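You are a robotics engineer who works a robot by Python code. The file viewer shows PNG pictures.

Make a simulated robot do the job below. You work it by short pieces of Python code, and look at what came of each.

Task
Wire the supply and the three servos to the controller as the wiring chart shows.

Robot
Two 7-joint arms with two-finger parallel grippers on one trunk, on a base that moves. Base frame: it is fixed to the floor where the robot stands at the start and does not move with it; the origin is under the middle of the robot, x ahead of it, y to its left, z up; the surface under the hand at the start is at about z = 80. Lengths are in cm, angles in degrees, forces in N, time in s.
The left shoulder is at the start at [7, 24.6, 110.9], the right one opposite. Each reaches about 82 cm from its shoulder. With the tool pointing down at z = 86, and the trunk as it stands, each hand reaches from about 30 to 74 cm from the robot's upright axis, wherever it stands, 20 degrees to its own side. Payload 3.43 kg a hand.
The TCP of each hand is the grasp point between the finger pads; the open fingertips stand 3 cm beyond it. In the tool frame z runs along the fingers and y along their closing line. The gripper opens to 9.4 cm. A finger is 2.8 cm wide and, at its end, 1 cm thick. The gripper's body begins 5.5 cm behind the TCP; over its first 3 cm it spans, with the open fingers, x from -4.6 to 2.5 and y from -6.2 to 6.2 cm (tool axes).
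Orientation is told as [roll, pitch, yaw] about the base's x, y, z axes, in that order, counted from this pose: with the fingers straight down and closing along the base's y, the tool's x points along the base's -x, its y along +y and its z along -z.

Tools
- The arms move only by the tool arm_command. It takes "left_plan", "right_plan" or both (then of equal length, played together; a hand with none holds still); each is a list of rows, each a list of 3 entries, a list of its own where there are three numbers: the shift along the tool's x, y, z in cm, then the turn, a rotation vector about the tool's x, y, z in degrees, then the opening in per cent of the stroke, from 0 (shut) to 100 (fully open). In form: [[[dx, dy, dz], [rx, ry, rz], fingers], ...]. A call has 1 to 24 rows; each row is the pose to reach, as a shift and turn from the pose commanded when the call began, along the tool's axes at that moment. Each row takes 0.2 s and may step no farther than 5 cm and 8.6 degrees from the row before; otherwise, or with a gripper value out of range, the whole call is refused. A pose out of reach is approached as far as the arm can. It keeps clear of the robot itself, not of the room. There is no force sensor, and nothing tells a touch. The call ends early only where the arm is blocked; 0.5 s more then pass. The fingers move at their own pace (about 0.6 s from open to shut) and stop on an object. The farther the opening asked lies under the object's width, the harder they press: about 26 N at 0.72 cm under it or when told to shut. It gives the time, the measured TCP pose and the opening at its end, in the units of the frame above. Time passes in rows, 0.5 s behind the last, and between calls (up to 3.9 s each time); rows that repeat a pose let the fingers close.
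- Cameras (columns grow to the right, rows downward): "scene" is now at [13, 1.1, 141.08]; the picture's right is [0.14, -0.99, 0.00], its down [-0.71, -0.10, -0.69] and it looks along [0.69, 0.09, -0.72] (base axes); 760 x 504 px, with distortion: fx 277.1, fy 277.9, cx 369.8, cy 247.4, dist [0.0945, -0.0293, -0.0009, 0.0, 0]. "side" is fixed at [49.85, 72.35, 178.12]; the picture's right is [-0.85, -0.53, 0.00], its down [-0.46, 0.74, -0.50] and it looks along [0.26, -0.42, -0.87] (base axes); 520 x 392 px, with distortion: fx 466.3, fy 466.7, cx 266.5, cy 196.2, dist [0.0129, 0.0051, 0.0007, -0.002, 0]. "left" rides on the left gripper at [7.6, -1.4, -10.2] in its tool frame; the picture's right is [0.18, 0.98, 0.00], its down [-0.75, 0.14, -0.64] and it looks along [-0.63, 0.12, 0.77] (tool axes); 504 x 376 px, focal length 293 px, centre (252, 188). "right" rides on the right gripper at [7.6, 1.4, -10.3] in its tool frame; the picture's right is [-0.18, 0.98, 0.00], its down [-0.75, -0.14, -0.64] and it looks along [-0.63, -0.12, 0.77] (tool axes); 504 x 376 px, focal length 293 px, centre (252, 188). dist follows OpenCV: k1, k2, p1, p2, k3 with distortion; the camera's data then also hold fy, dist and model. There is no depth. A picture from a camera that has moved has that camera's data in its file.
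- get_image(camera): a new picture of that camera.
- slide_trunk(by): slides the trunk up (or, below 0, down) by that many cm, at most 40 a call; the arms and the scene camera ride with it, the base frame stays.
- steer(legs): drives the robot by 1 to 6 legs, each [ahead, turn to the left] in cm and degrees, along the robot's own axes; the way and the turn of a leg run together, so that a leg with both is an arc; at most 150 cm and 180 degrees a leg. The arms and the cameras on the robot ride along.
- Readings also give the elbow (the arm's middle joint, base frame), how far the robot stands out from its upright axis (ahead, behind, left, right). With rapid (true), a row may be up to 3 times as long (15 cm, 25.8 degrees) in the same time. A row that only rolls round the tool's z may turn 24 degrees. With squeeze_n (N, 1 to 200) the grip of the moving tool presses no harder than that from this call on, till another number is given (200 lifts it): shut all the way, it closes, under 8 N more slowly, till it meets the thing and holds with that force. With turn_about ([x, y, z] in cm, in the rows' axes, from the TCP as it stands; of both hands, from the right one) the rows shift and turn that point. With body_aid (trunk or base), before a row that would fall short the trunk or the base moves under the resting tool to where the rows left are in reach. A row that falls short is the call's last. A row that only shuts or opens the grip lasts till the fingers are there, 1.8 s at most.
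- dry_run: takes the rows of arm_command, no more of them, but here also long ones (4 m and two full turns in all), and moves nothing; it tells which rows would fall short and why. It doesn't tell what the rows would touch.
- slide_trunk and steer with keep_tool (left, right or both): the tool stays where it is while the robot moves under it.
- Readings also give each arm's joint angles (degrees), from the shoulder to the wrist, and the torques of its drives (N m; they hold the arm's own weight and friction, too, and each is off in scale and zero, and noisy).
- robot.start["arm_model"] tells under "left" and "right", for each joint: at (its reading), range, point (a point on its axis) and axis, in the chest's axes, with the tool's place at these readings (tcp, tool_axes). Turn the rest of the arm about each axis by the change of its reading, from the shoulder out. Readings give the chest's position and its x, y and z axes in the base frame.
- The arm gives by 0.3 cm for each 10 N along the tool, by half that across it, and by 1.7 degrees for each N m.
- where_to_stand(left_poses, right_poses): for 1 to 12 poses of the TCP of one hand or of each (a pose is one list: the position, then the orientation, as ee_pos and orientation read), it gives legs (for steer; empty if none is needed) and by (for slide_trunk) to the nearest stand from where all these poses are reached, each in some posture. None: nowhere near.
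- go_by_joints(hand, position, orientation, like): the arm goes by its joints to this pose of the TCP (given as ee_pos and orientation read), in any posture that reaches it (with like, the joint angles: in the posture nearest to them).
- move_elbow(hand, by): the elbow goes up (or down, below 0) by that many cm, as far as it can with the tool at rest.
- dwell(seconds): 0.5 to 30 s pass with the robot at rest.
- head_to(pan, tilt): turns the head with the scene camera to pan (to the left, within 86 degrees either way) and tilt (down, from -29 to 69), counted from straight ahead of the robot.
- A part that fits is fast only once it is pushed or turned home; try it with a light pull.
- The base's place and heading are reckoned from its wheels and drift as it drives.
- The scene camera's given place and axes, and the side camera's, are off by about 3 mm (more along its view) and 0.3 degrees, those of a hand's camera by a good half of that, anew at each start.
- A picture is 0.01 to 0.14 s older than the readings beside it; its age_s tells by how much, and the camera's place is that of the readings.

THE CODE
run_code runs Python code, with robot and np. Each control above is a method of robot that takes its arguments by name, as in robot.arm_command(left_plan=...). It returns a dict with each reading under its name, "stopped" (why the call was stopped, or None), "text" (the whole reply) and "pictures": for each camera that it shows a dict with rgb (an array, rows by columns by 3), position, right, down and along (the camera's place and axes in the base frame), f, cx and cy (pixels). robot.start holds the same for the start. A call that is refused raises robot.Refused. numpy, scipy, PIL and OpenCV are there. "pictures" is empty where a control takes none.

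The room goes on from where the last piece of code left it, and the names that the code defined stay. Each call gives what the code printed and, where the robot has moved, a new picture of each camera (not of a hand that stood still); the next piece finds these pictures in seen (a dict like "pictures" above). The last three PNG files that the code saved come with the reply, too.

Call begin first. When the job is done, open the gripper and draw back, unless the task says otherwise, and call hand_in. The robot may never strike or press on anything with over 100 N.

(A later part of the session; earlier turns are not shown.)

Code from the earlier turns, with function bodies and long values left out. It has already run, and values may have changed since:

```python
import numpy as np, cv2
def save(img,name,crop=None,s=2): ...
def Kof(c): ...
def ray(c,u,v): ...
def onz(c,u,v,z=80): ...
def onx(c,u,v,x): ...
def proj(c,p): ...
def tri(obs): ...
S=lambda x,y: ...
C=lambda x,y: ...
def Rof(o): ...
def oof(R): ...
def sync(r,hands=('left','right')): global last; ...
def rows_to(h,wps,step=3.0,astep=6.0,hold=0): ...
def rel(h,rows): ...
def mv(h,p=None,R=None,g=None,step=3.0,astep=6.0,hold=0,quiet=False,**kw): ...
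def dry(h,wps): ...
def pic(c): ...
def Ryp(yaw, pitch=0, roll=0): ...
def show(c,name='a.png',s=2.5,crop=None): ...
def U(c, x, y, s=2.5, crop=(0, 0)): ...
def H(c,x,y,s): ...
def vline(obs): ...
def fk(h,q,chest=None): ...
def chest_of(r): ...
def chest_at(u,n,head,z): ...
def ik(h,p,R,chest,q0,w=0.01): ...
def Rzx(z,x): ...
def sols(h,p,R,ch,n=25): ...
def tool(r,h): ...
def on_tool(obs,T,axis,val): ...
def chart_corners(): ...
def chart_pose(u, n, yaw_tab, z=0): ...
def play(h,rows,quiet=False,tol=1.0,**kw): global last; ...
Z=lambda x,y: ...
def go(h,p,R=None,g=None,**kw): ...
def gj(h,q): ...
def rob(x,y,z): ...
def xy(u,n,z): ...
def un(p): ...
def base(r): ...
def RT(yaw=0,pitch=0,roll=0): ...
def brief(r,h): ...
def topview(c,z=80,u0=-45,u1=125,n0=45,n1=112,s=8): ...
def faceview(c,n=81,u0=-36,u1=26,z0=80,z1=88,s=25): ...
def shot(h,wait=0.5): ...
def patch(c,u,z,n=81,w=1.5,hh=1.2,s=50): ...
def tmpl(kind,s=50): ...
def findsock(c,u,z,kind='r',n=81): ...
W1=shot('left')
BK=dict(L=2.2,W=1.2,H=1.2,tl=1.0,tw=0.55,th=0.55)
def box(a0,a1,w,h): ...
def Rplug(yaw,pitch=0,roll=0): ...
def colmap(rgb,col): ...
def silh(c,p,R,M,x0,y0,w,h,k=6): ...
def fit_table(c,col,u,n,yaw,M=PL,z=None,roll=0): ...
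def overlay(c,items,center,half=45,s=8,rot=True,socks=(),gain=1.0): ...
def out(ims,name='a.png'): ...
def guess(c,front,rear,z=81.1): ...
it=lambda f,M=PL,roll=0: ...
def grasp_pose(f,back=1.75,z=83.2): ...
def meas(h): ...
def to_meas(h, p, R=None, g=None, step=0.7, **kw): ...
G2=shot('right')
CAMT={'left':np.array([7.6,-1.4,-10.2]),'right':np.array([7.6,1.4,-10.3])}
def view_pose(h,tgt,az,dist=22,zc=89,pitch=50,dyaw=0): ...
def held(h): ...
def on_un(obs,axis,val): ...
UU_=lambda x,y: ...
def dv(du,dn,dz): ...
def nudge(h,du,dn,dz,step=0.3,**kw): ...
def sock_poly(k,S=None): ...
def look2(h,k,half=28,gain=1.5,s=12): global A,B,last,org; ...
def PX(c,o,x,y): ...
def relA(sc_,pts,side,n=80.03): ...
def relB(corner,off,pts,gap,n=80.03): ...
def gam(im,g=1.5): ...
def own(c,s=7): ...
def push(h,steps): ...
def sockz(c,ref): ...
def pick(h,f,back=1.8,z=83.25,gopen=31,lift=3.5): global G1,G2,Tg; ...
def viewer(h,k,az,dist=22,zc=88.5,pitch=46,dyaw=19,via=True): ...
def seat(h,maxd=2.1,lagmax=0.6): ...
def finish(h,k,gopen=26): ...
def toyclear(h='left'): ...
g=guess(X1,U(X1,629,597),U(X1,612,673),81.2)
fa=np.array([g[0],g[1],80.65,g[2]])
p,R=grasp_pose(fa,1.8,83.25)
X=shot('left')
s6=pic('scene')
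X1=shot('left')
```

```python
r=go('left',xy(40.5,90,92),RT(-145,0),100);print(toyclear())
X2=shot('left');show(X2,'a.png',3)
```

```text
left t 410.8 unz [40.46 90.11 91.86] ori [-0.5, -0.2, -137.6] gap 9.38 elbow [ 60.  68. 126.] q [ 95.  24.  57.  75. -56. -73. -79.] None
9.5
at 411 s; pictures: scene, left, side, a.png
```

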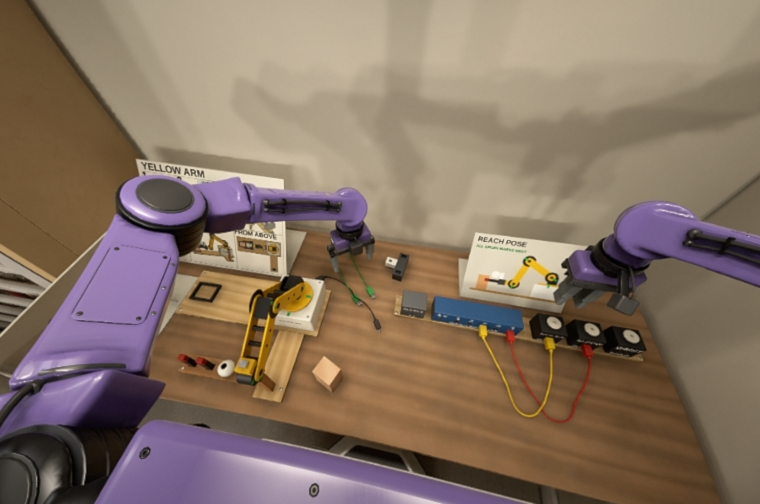

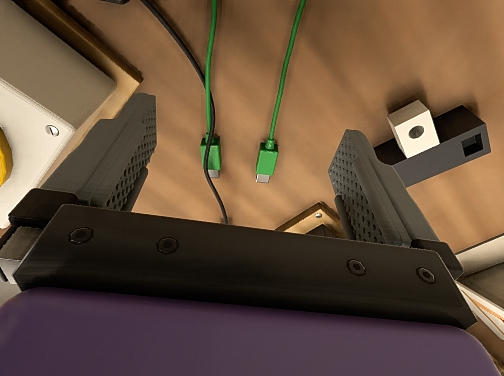

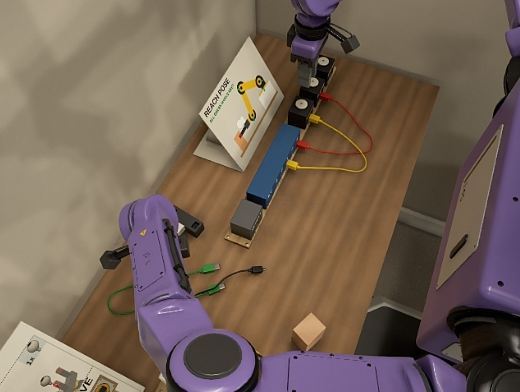

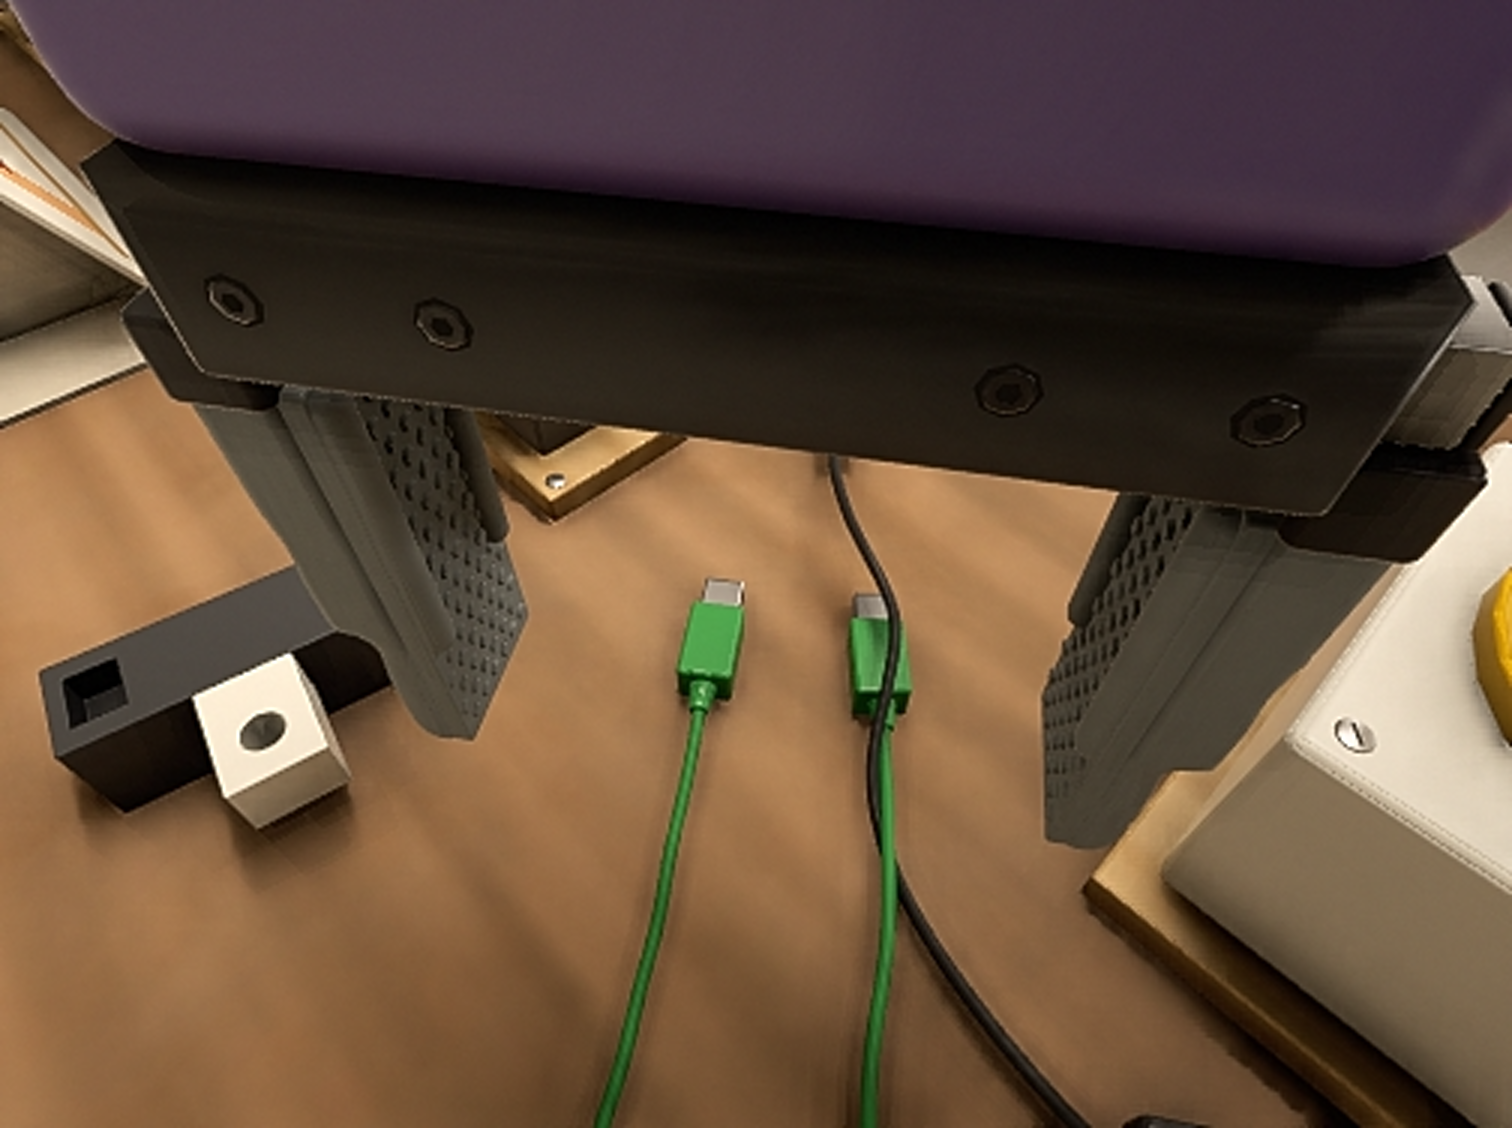

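```python
for p in [(887,850),(884,950),(875,1040),(868,1125),(1000,1030),(1080,1122),(605,1125),(880,690)]: print(p,un(onz(*U(X2,*p,3),80.2)))
r=go('left',xy(44.5,94.5,88),RT(-145,0),60);print(toyclear())
X3=shot('left');show(X3,'a.png')
```

```text
(887, 850) [42.27 87.05 80.2 ]
(884, 950) [43.79 88.98 80.2 ]
(875, 1040) [44.89 90.59 80.2 ]
(868, 1125) [45.84 91.93 80.2 ]
(1000, 1030) [46.73 88.42 80.2 ]
(1080, 1122) [48.96 88.66 80.2 ]
(605, 1125) [41.95 95.91 80.2 ]
(880, 690) [39.05 83.54 80.2 ]
left t 412.4 unz [44.53 94.71 87.93] ori [-0.5, -0.3, -137.6] gap 5.6 elbow [ 58.  68. 122.] q [ 86.  20.  59.  55. -53. -73. -93.] None
8.0
at 413 s; pictures: scene, left, side, a.png
```

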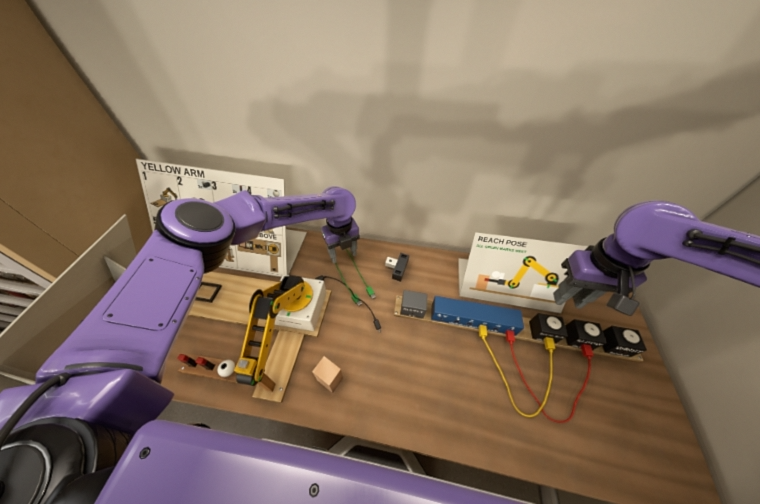

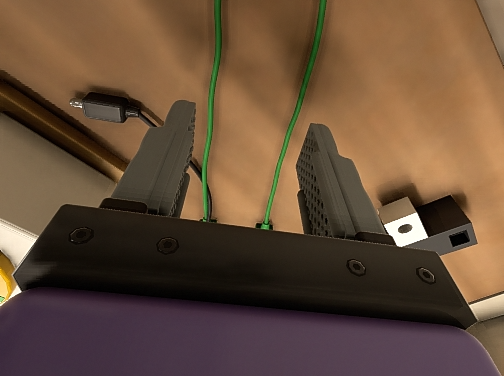

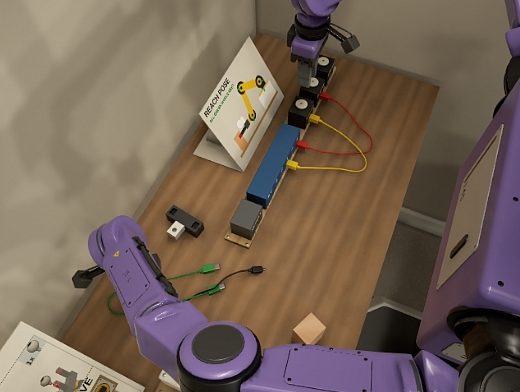

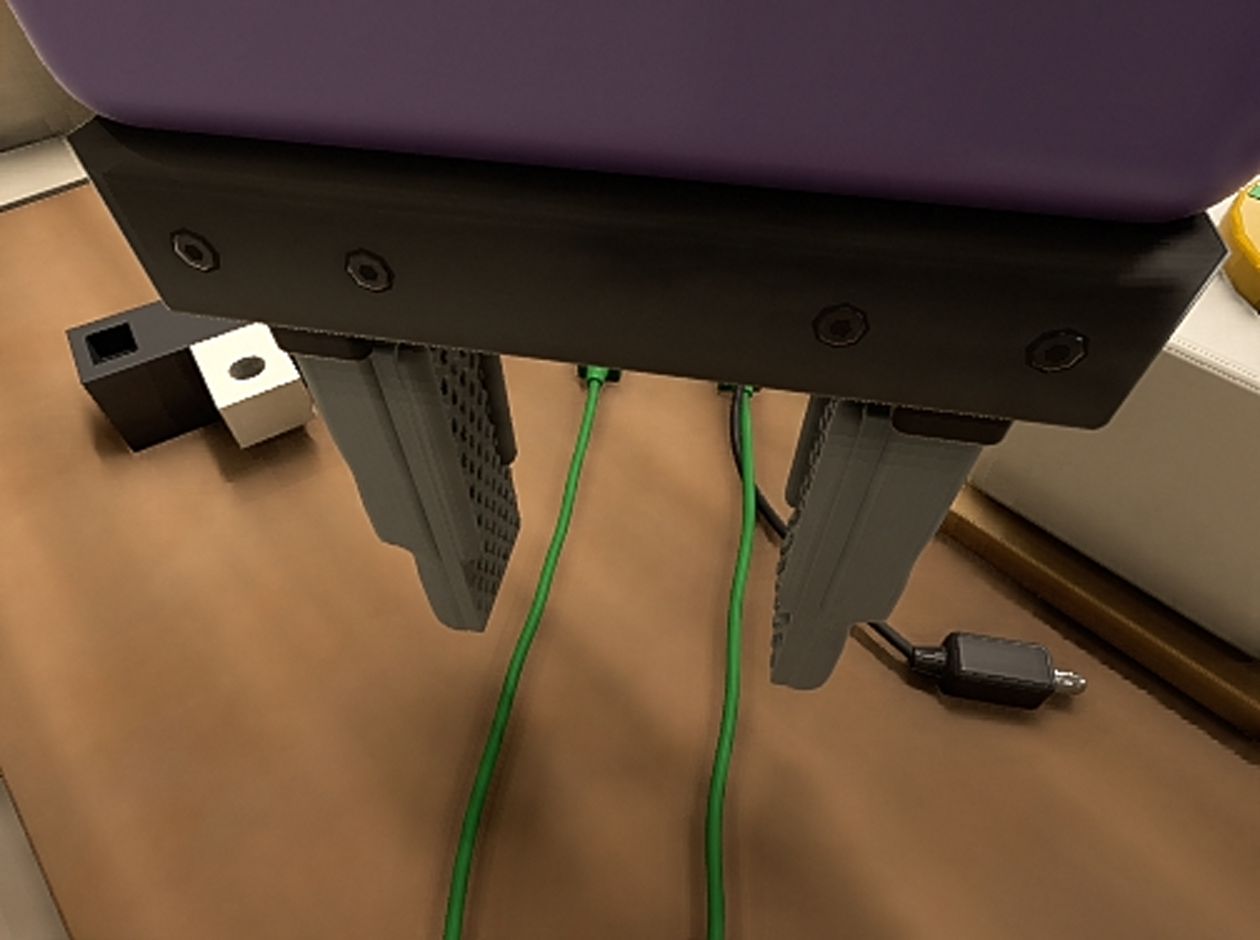

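```python
r=go('left',xy(41,88,97),RT(-145,0),22)
r=go('left',xy(38,86,98),RT(-60,0),22,astep=8)
r=go('left',xy(40,86,98),RT(35,0),22,astep=8);print(toyclear())
r=robot.steer(legs=[[4,0]]);sync(r);print(base(r),r['stopped'],toyclear())
r=go('left',xy(44.5,90.2,88),RT(35,0),40);print(toyclear())
X3=shot('left');show(X3,'a.png')
print(dry('left',[(xy(45,90.7,83),None,None),(xy(49,100,84),None,None)])['text'])
```

```text
left t 414.3 unz [41.11 88.3  96.81] ori [-0.6, 0.2, -137.6] gap 2.12 elbow [ 62.  66. 130.] q [102.  29.  57.  85. -54. -77. -74.] None
left t 417.0 unz [38.11 86.32 97.8 ] ori [0.0, 0.4, -52.5] gap 2.12 elbow [ 58.  67. 135.] q [115.  19.  42.  90. -44. -64.   8.] None
left t 419.9 unz [39.94 86.22 97.91] ori [0.2, -0.1, 42.5] gap 2.12 elbow [ 53.  65. 140.] q [125.   7.  24.  91. -22. -50.  84.] None
9.6
[25.35 37.33  0.5 ] None 11.7
left t 422.6 unz [44.37 90.   88.24] ori [-0.1, 0.0, 42.4] gap 3.81 elbow [ 54.  72. 134.] q [113.   9.  18.  87. -29. -39.  78.] None
6.5
every row is in reach
at 423 s; pictures: scene, right, left, side, a.png
```

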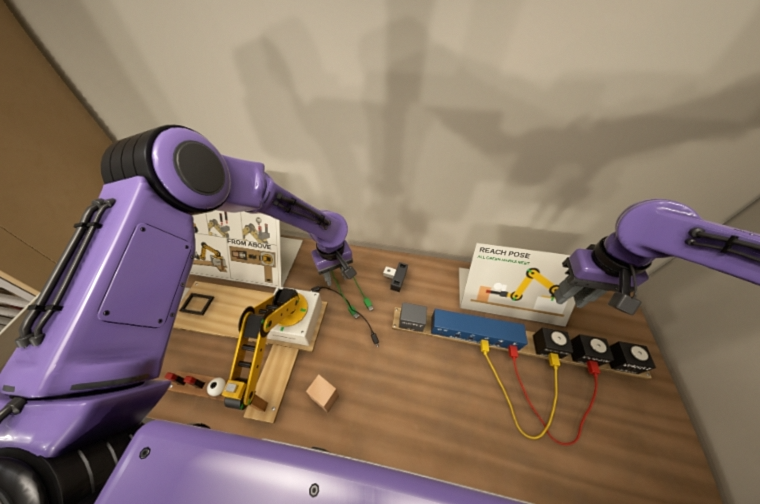

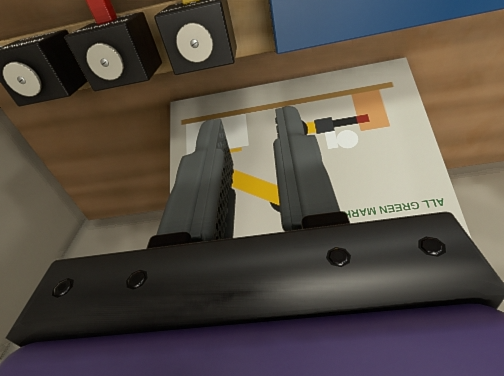

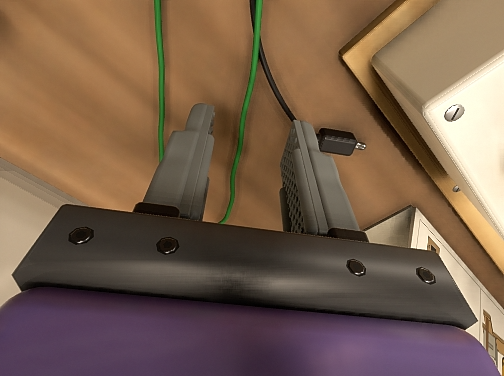

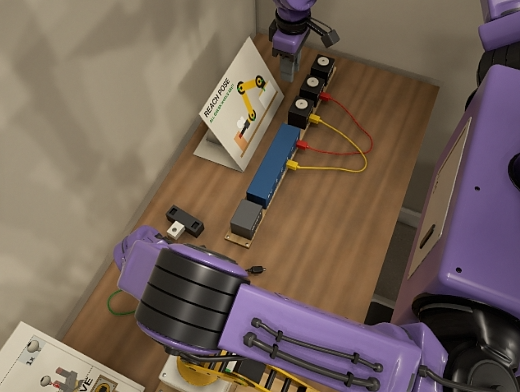

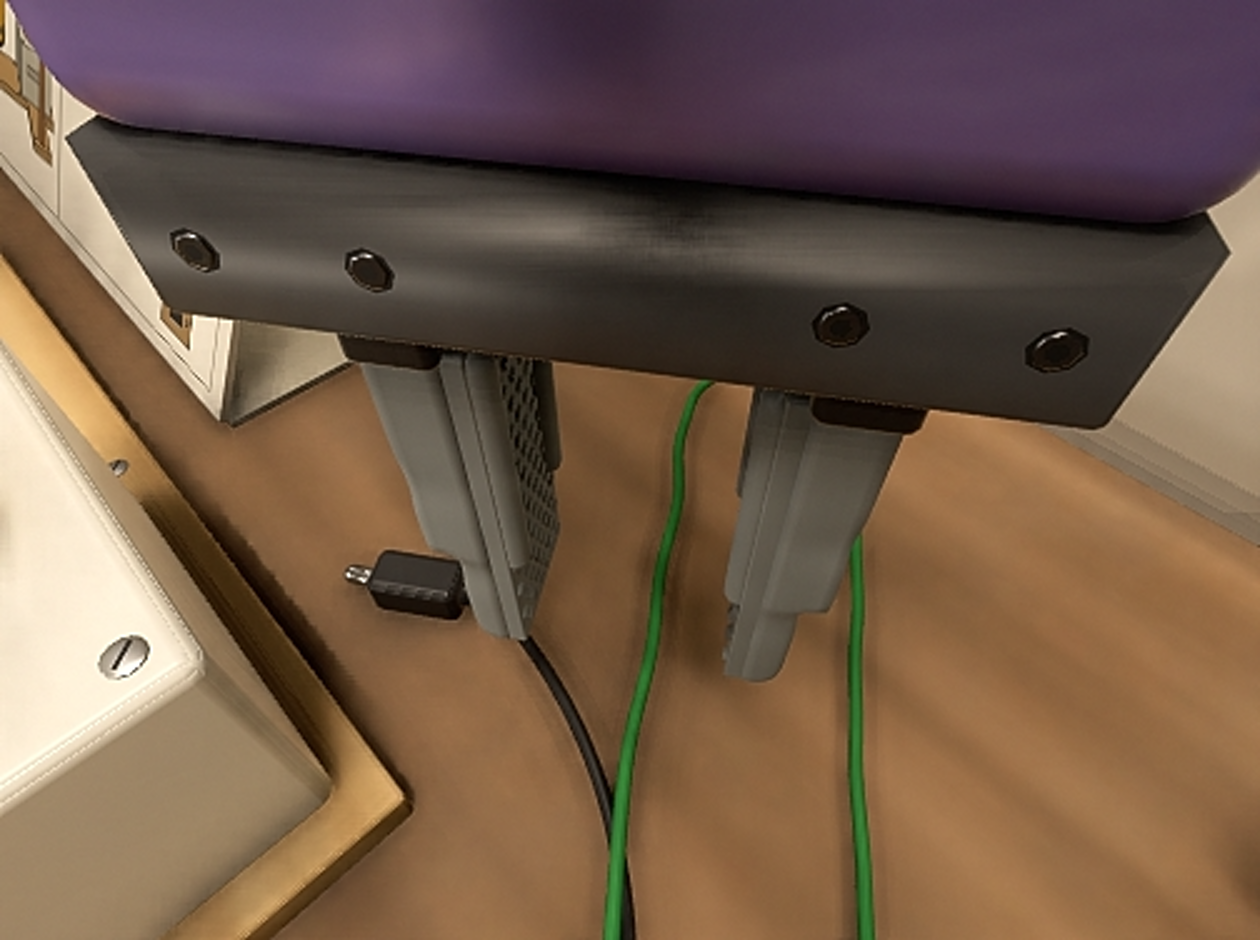

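```python
a=un(onz(*U(X3,660,590),80.17));b=un(onz(*U(X3,645,675),80.17));m=(a+b)/2;yaw=np.degrees(np.arctan2(a[0]-b[0],a[1]-b[1]));print(a,b,yaw,un(onz(*U(X3,560,690),80.17)))
r=go('left',xy(m[0],m[1],85),RT(yaw,0),19,step=1.5,hold=1);print(toyclear())
r=to_meas('left',xy(m[0],m[1],83.6),RT(yaw,0))
r=to_meas('left',xy(m[0],m[1],83.02),None,step=0.3);print(r['left_joint torques'],toyclear())
r=mv('left',None,None,0,hold=3,squeeze_n=10)
Xa=shot('left')
r=nudge('left',0.5,0.8,1.2,step=0.4)
r=nudge('left',2.0,4.0,0.3,step=0.5)
X3=shot('left');out([own(Xa),own(X3)])
s6=pic('scene');save(s6['rgb'],'b.png',(290,240,430,360),7)
```

```text
[45.97 92.7  80.17] [44.47 90.59 80.17] 35.307663941729004 [45.72 88.73 80.17]
left t 424.1 unz [45.12 91.32 85.18] ori [-0.1, -0.2, 42.8] gap 1.79 elbow [ 54.  73. 131.] q [106.   8.  18.  80. -28. -39.  76.] None
7.0
left t 425.2 unz [45.26 91.57 83.46] ori [-0.1, -0.3, 42.4] gap 1.79 elbow [ 54.  73. 129.] q [103.   8.  18.  76. -28. -39.  74.] None
left t 426.0 unz [45.2  91.78 83.08] ori [-0.1, -0.3, 42.4] gap 1.79 elbow [ 54.  73. 129.] q [102.   8.  18.  76. -28. -39.  74.] None
[14.14, -0.19, 2.44, -4.05, -0.02, 0.11, -0.02] 7.3
left t 427.8 unz [45.11 91.66 82.96] ori [0.0, -0.1, 42.3] gap 0.3 elbow [ 53.  73. 129.] q [102.   8.  18.  75. -28. -39.  74.] None
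left t 429.6 unz [45.74 92.52 84.23] ori [-0.2, -0.1, 42.4] gap 0.3 elbow [ 54.  73. 129.] q [104.   9.  19.  75. -27. -41.  73.] None
left t 432.0 unz [47.72 96.54 84.66] ori [-0.1, -0.1, 42.4] gap 0.3 elbow [ 55.  73. 126.] q [ 97.  12.  24.  61. -26. -50.  70.] None
at 432 s; pictures: scene, left, side, a.png, b.png
```

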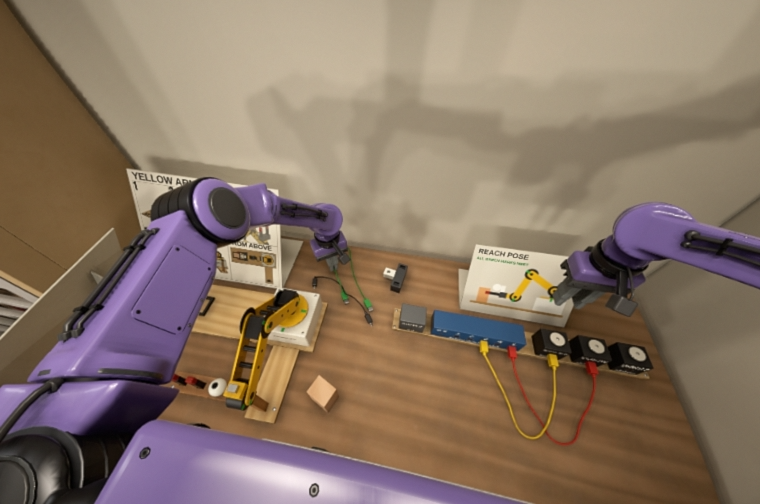

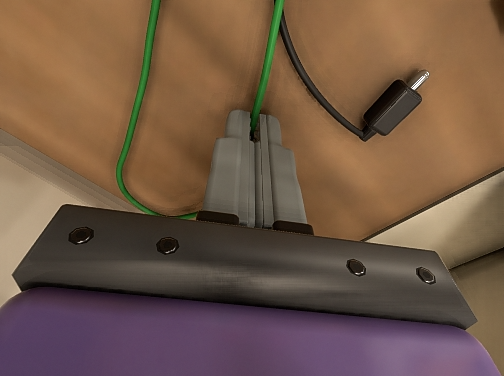

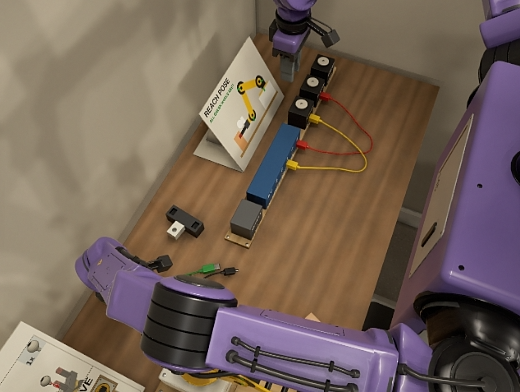

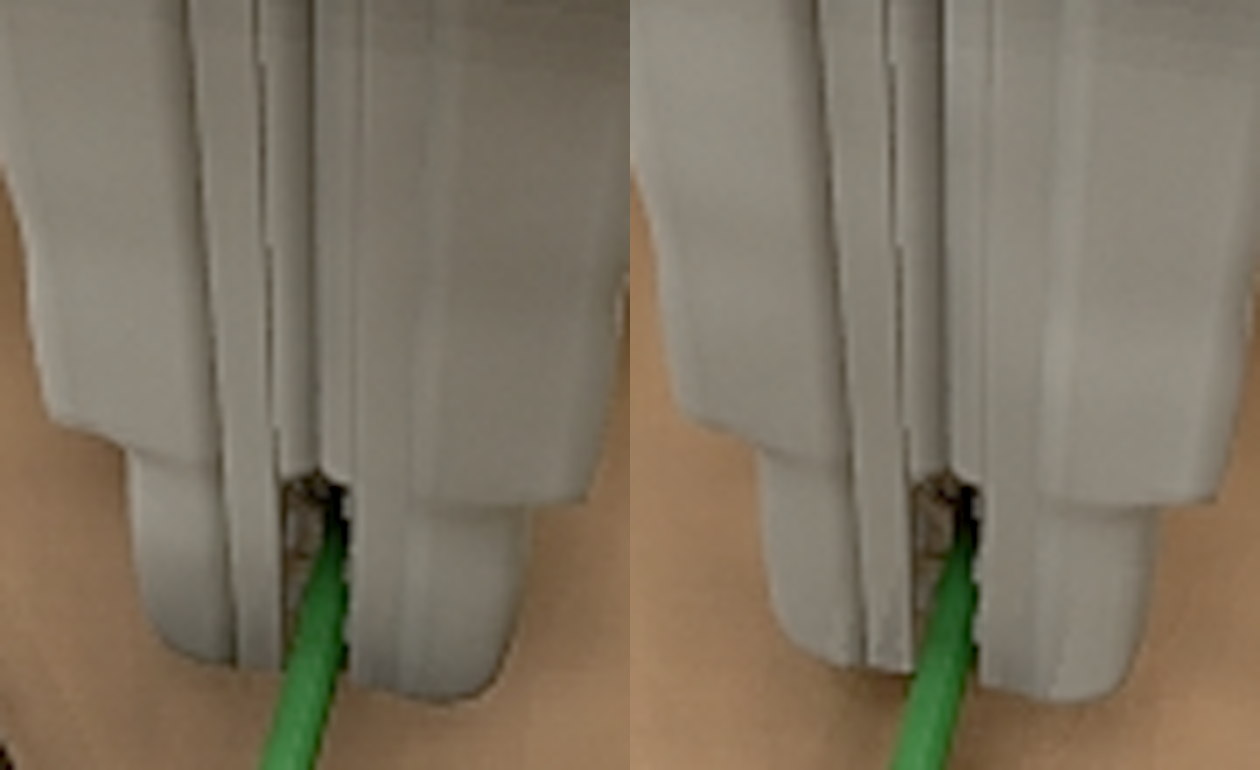

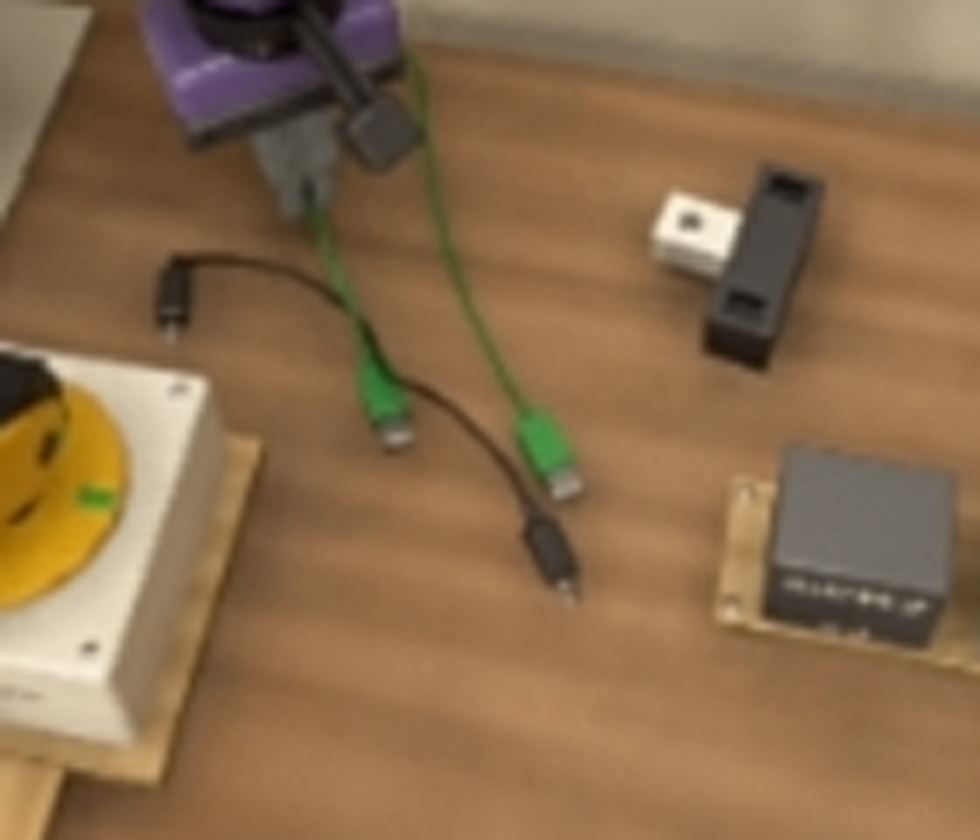

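```python
r=nudge('left',-0.5,-2.0,4.0,step=0.5)
s6=pic('scene');save(s6['rgb'],'b.png',(290,240,430,360),7)
X3=shot('left');show(X3,'a.png')
```

```text
left t 434.8 unz [47.38 94.36 88.59] ori [-0.1, -0.2, 42.3] gap 0.3 elbow [ 56.  72. 131.] q [107.  13.  21.  74. -26. -47.  73.] None
at 436 s; pictures: scene, left, side, b.png, a.png
```

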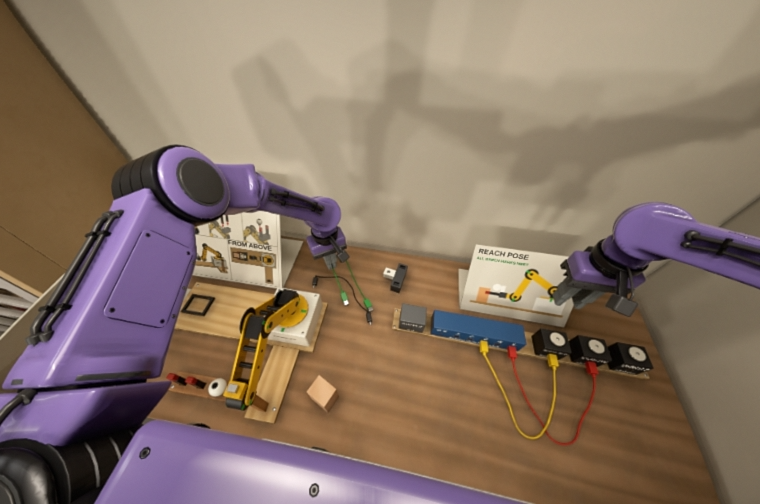

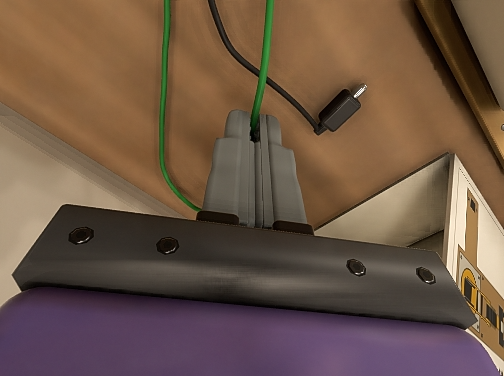

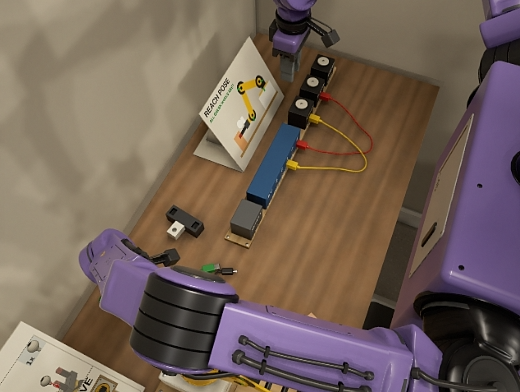

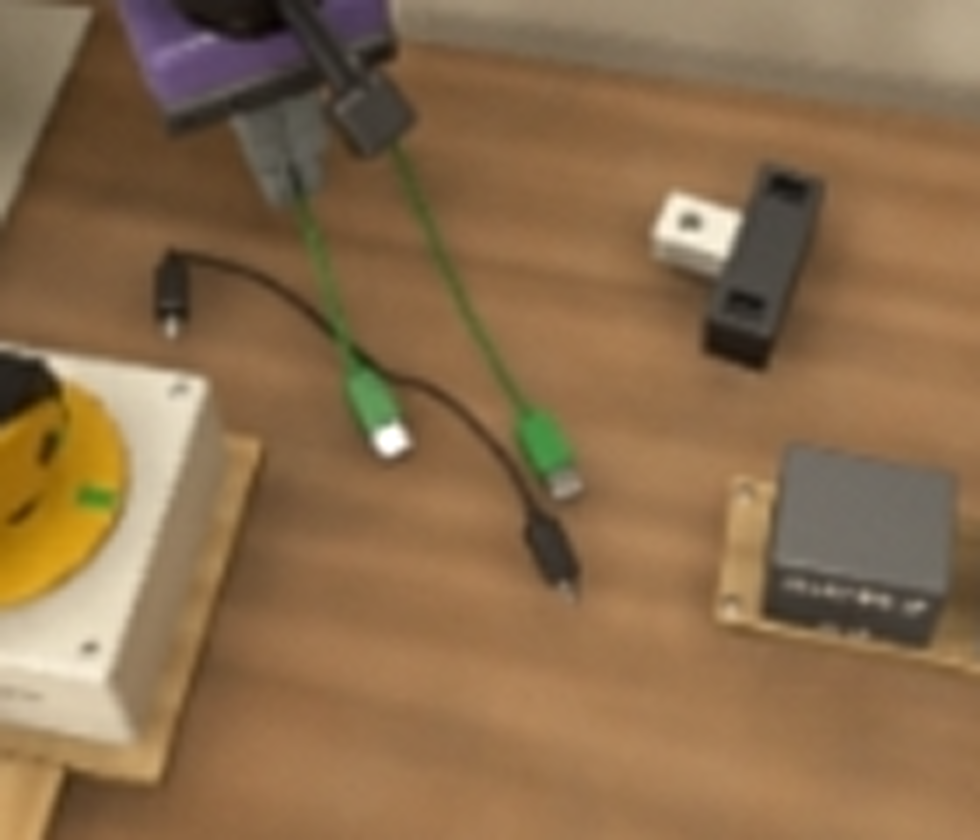

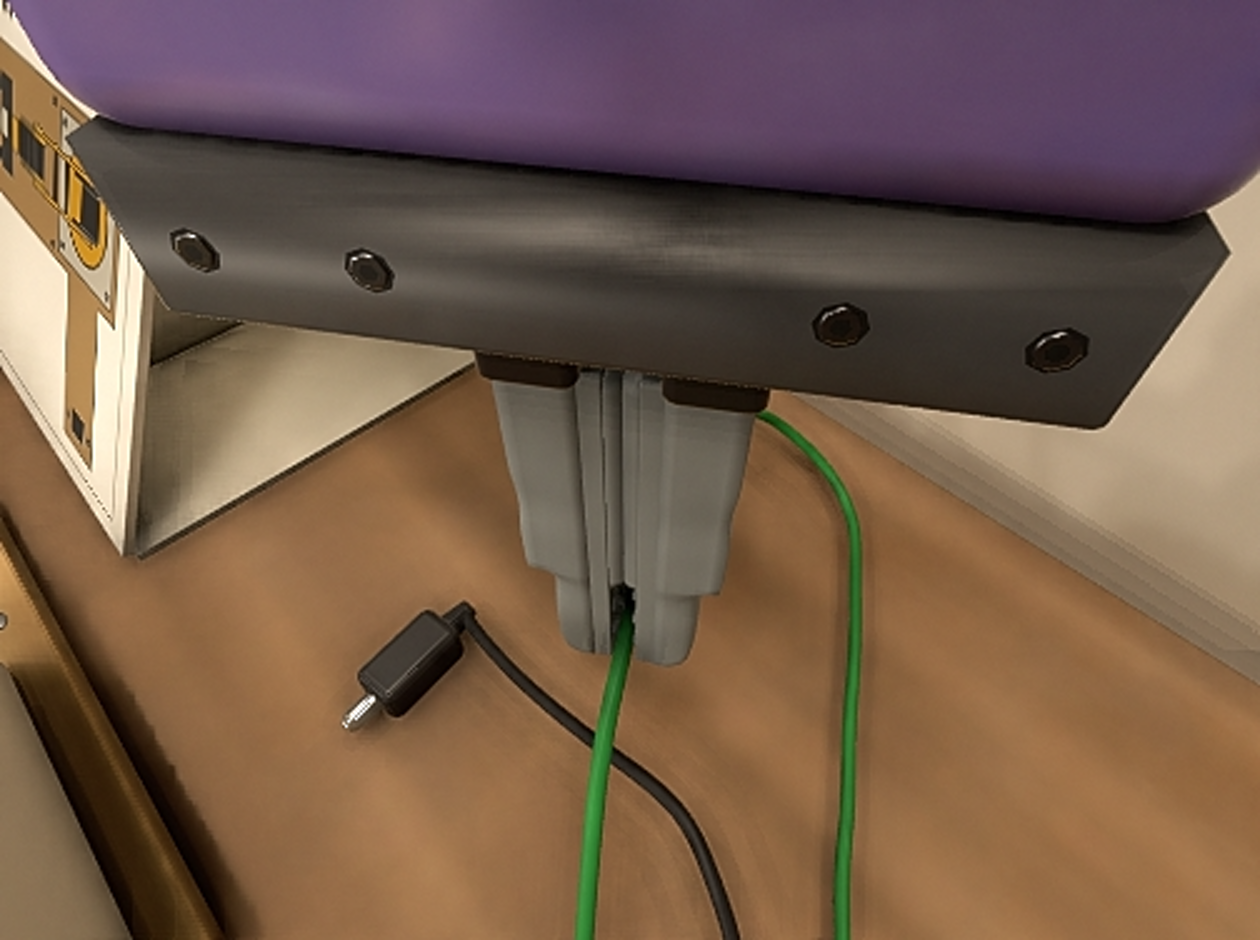

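```python
r=nudge('left',-0.3,-0.5,2.0,step=0.5)
r=nudge('left',-1.7,-7.0,0,step=0.7);print(toyclear())
r=nudge('left',0,0,-3.0,step=0.5)
r=nudge('left',0.8,1.5,-3.3,step=0.5);print(toyclear())
r=mv('left',None,None,22,hold=3,squeeze_n=200)
r=nudge('left',0,0,7,step=1.5)
r=go('left',xy(39,82,97),RT(0,0),60)
s6=pic('scene');save(s6['rgb'],'b.png',(290,240,430,360),7)
```

```text
left t 437.3 unz [46.89 93.94 90.65] ori [-0.1, -0.2, 42.3] gap 0.3 elbow [ 56.  72. 134.] q [111.  13.  21.  78. -26. -48.  74.] None
left t 440.0 unz [45.16 87.01 90.52] ori [-0.1, -0.2, 42.4] gap 0.3 elbow [ 55.  70. 137.] q [119.  10.  16.  97. -33. -35.  80.] None
3.8
left t 441.7 unz [45.17 87.   87.44] ori [0.0, -0.2, 42.4] gap 0.3 elbow [ 54.  72. 135.] q [114.   9.  16.  94. -33. -32.  79.] None
left t 443.8 unz [46.05 88.53 84.24] ori [0.0, -0.1, 42.4] gap 0.3 elbow [ 54.  73. 132.] q [107.   9.  16.  86. -33. -32.  77.] None
4.2
left t 444.9 unz [46.05 88.54 84.22] ori [0.0, -0.1, 42.4] gap 2.12 elbow [ 54.  73. 132.] q [107.   9.  16.  86. -33. -32.  77.] None
left t 446.5 unz [46.19 88.39 91.23] ori [-0.1, -0.2, 42.4] gap 2.12 elbow [ 56.  71. 137.] q [119.  12.  17.  94. -31. -38.  78.] None
left t 448.1 unz [38.88 81.33 97.04] ori [-0.1, -0.7, 7.3] gap 5.61 elbow [ 54.  68. 143.] q [131.  10.  26. 112. -41. -39.  65.] None
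at 448 s; pictures: scene, left, side, b.png
```

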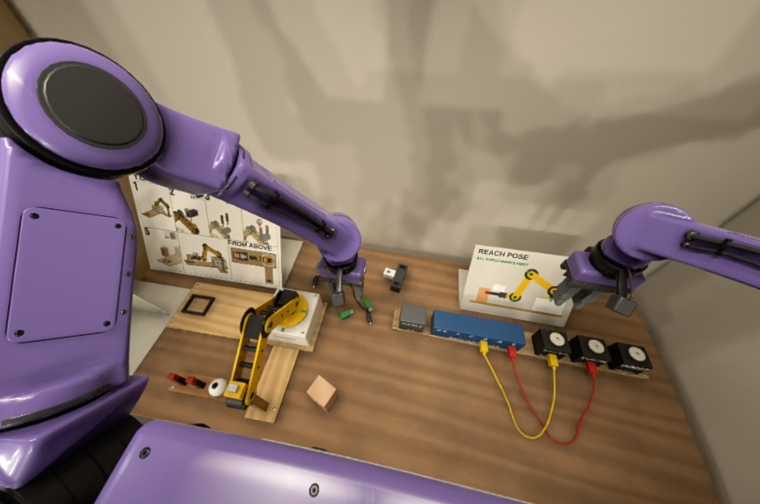

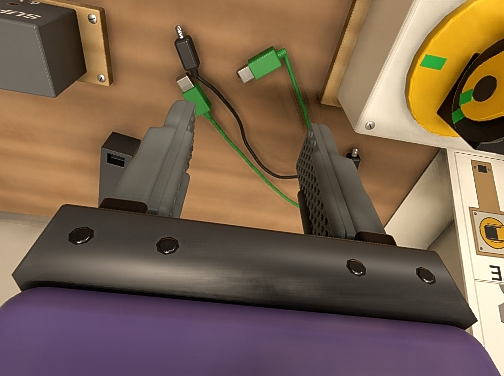

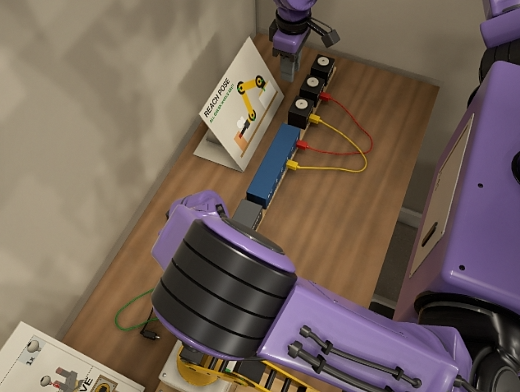

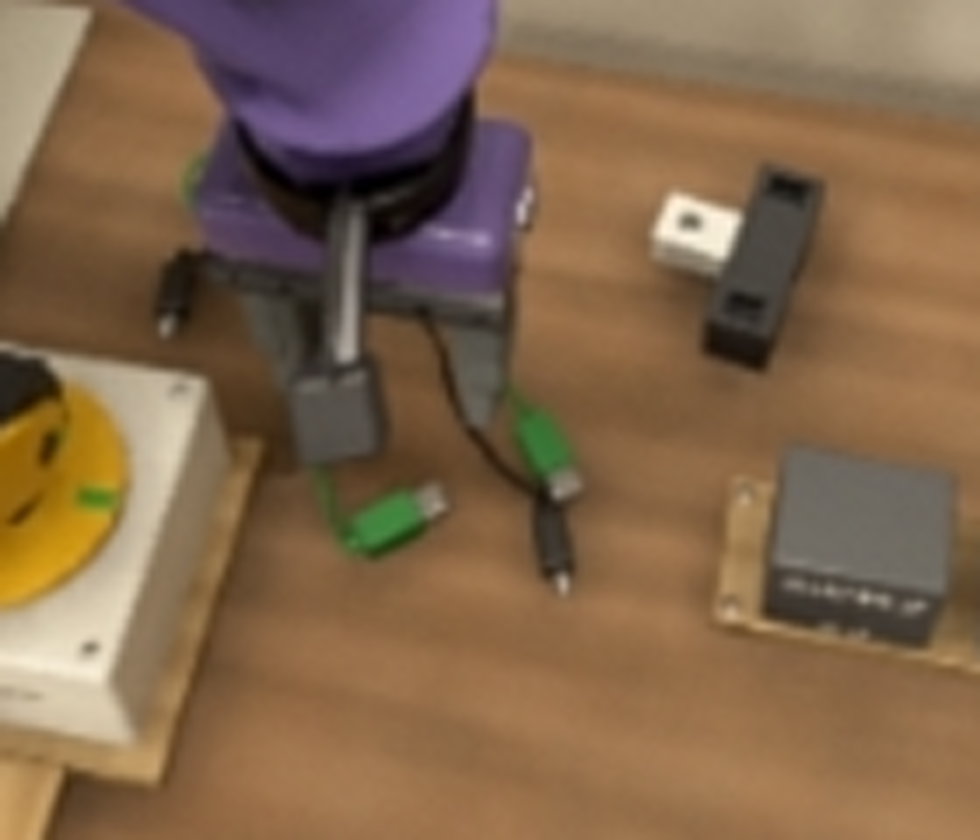

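```python
X1=shot('left');cr=(200,270)
show(X1,'a.png',8,(200,265,350,360))
g=guess(X1,(X1,251,70),(X1,276,56),81.15);fa,e=fit_table(X1,'green',*g);print(g,fa,e)
out([overlay(X1,[it(fa)],xy(*fa[:3]),35,10)],'b.png')
p,R=grasp_pose(fa);print('camera',un(p+R@CAMT['left']))
print('toy plate',un(tri([(X1,462,97),U(W1,65,205)])[0]))
```

```text
(np.float64(39.01557493940037), np.float64(82.3985294544248), np.float64(-50.67691807020916)) [ 39.07  82.53  80.58 -51.15] 149.901179460914
camera [45.48 75.58 93.4 ]
toy plate [50.45 78.11 91.65]
at 449 s; pictures: scene, side, a.png, b.png
```

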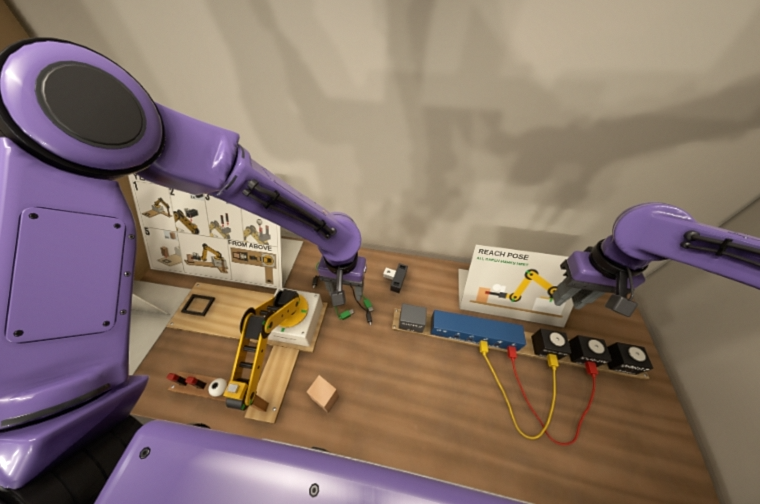

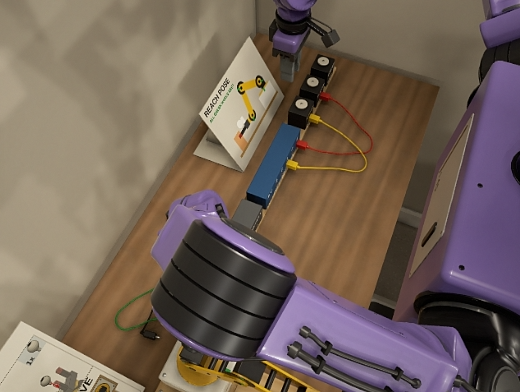

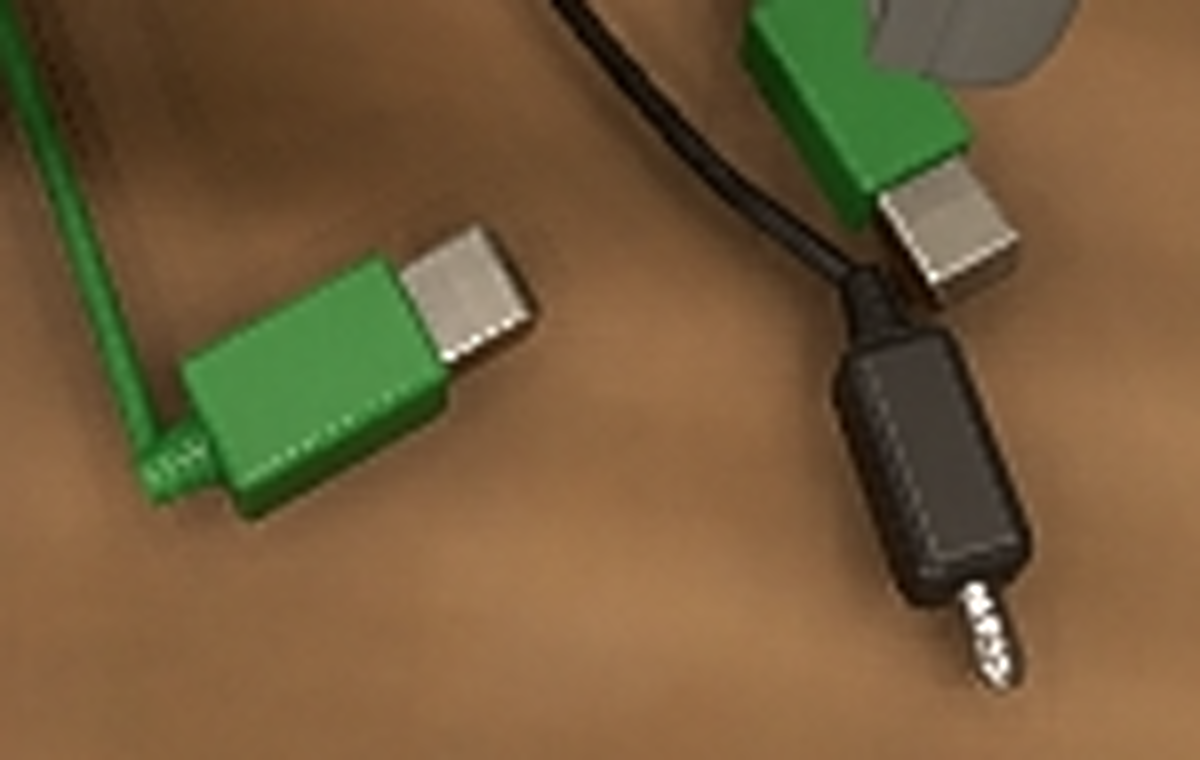

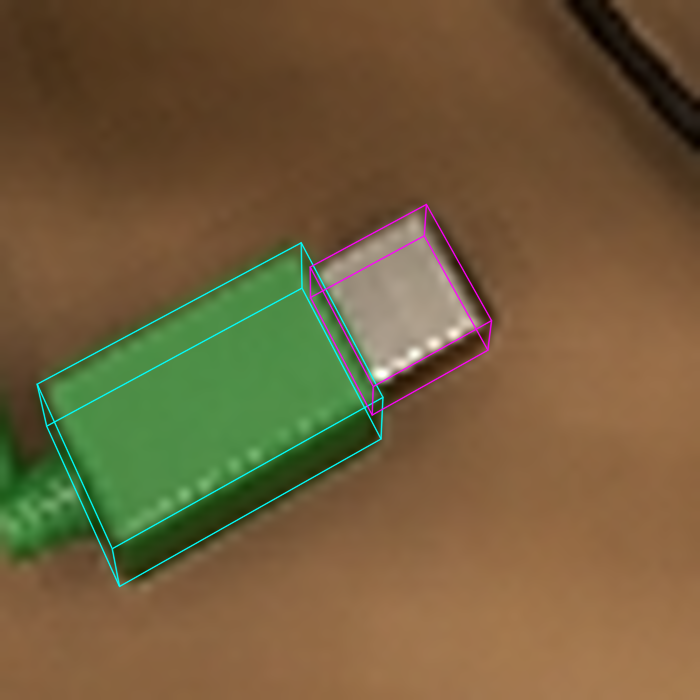

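```python
p,R=grasp_pose(fa,1.65)
r=go('left',p+dv(-2,0,8),R,28);print(toyclear())
r=go('left',p+[0,0,4],R,28,step=1.5);print(toyclear())
X=shot('left');show(X,'a.png');s6=pic('scene');save(s6['rgb'],'b.png',(250,240,390,360),7)
```

```text
left t 451.0 unz [38.36 81.1  91.18] ori [-0.1, -0.2, -43.8] gap 2.62 elbow [ 57.  71. 136.] q [117.  16.  31. 108. -60. -43.  28.] None
7.8
left t 452.1 unz [40.34 81.07 87.19] ori [-0.1, -0.2, -43.7] gap 2.62 elbow [ 57.  72. 134.] q [112.  16.  28. 105. -64. -38.  26.] None
5.8
at 453 s; pictures: scene, left, side, a.png, b.png
```

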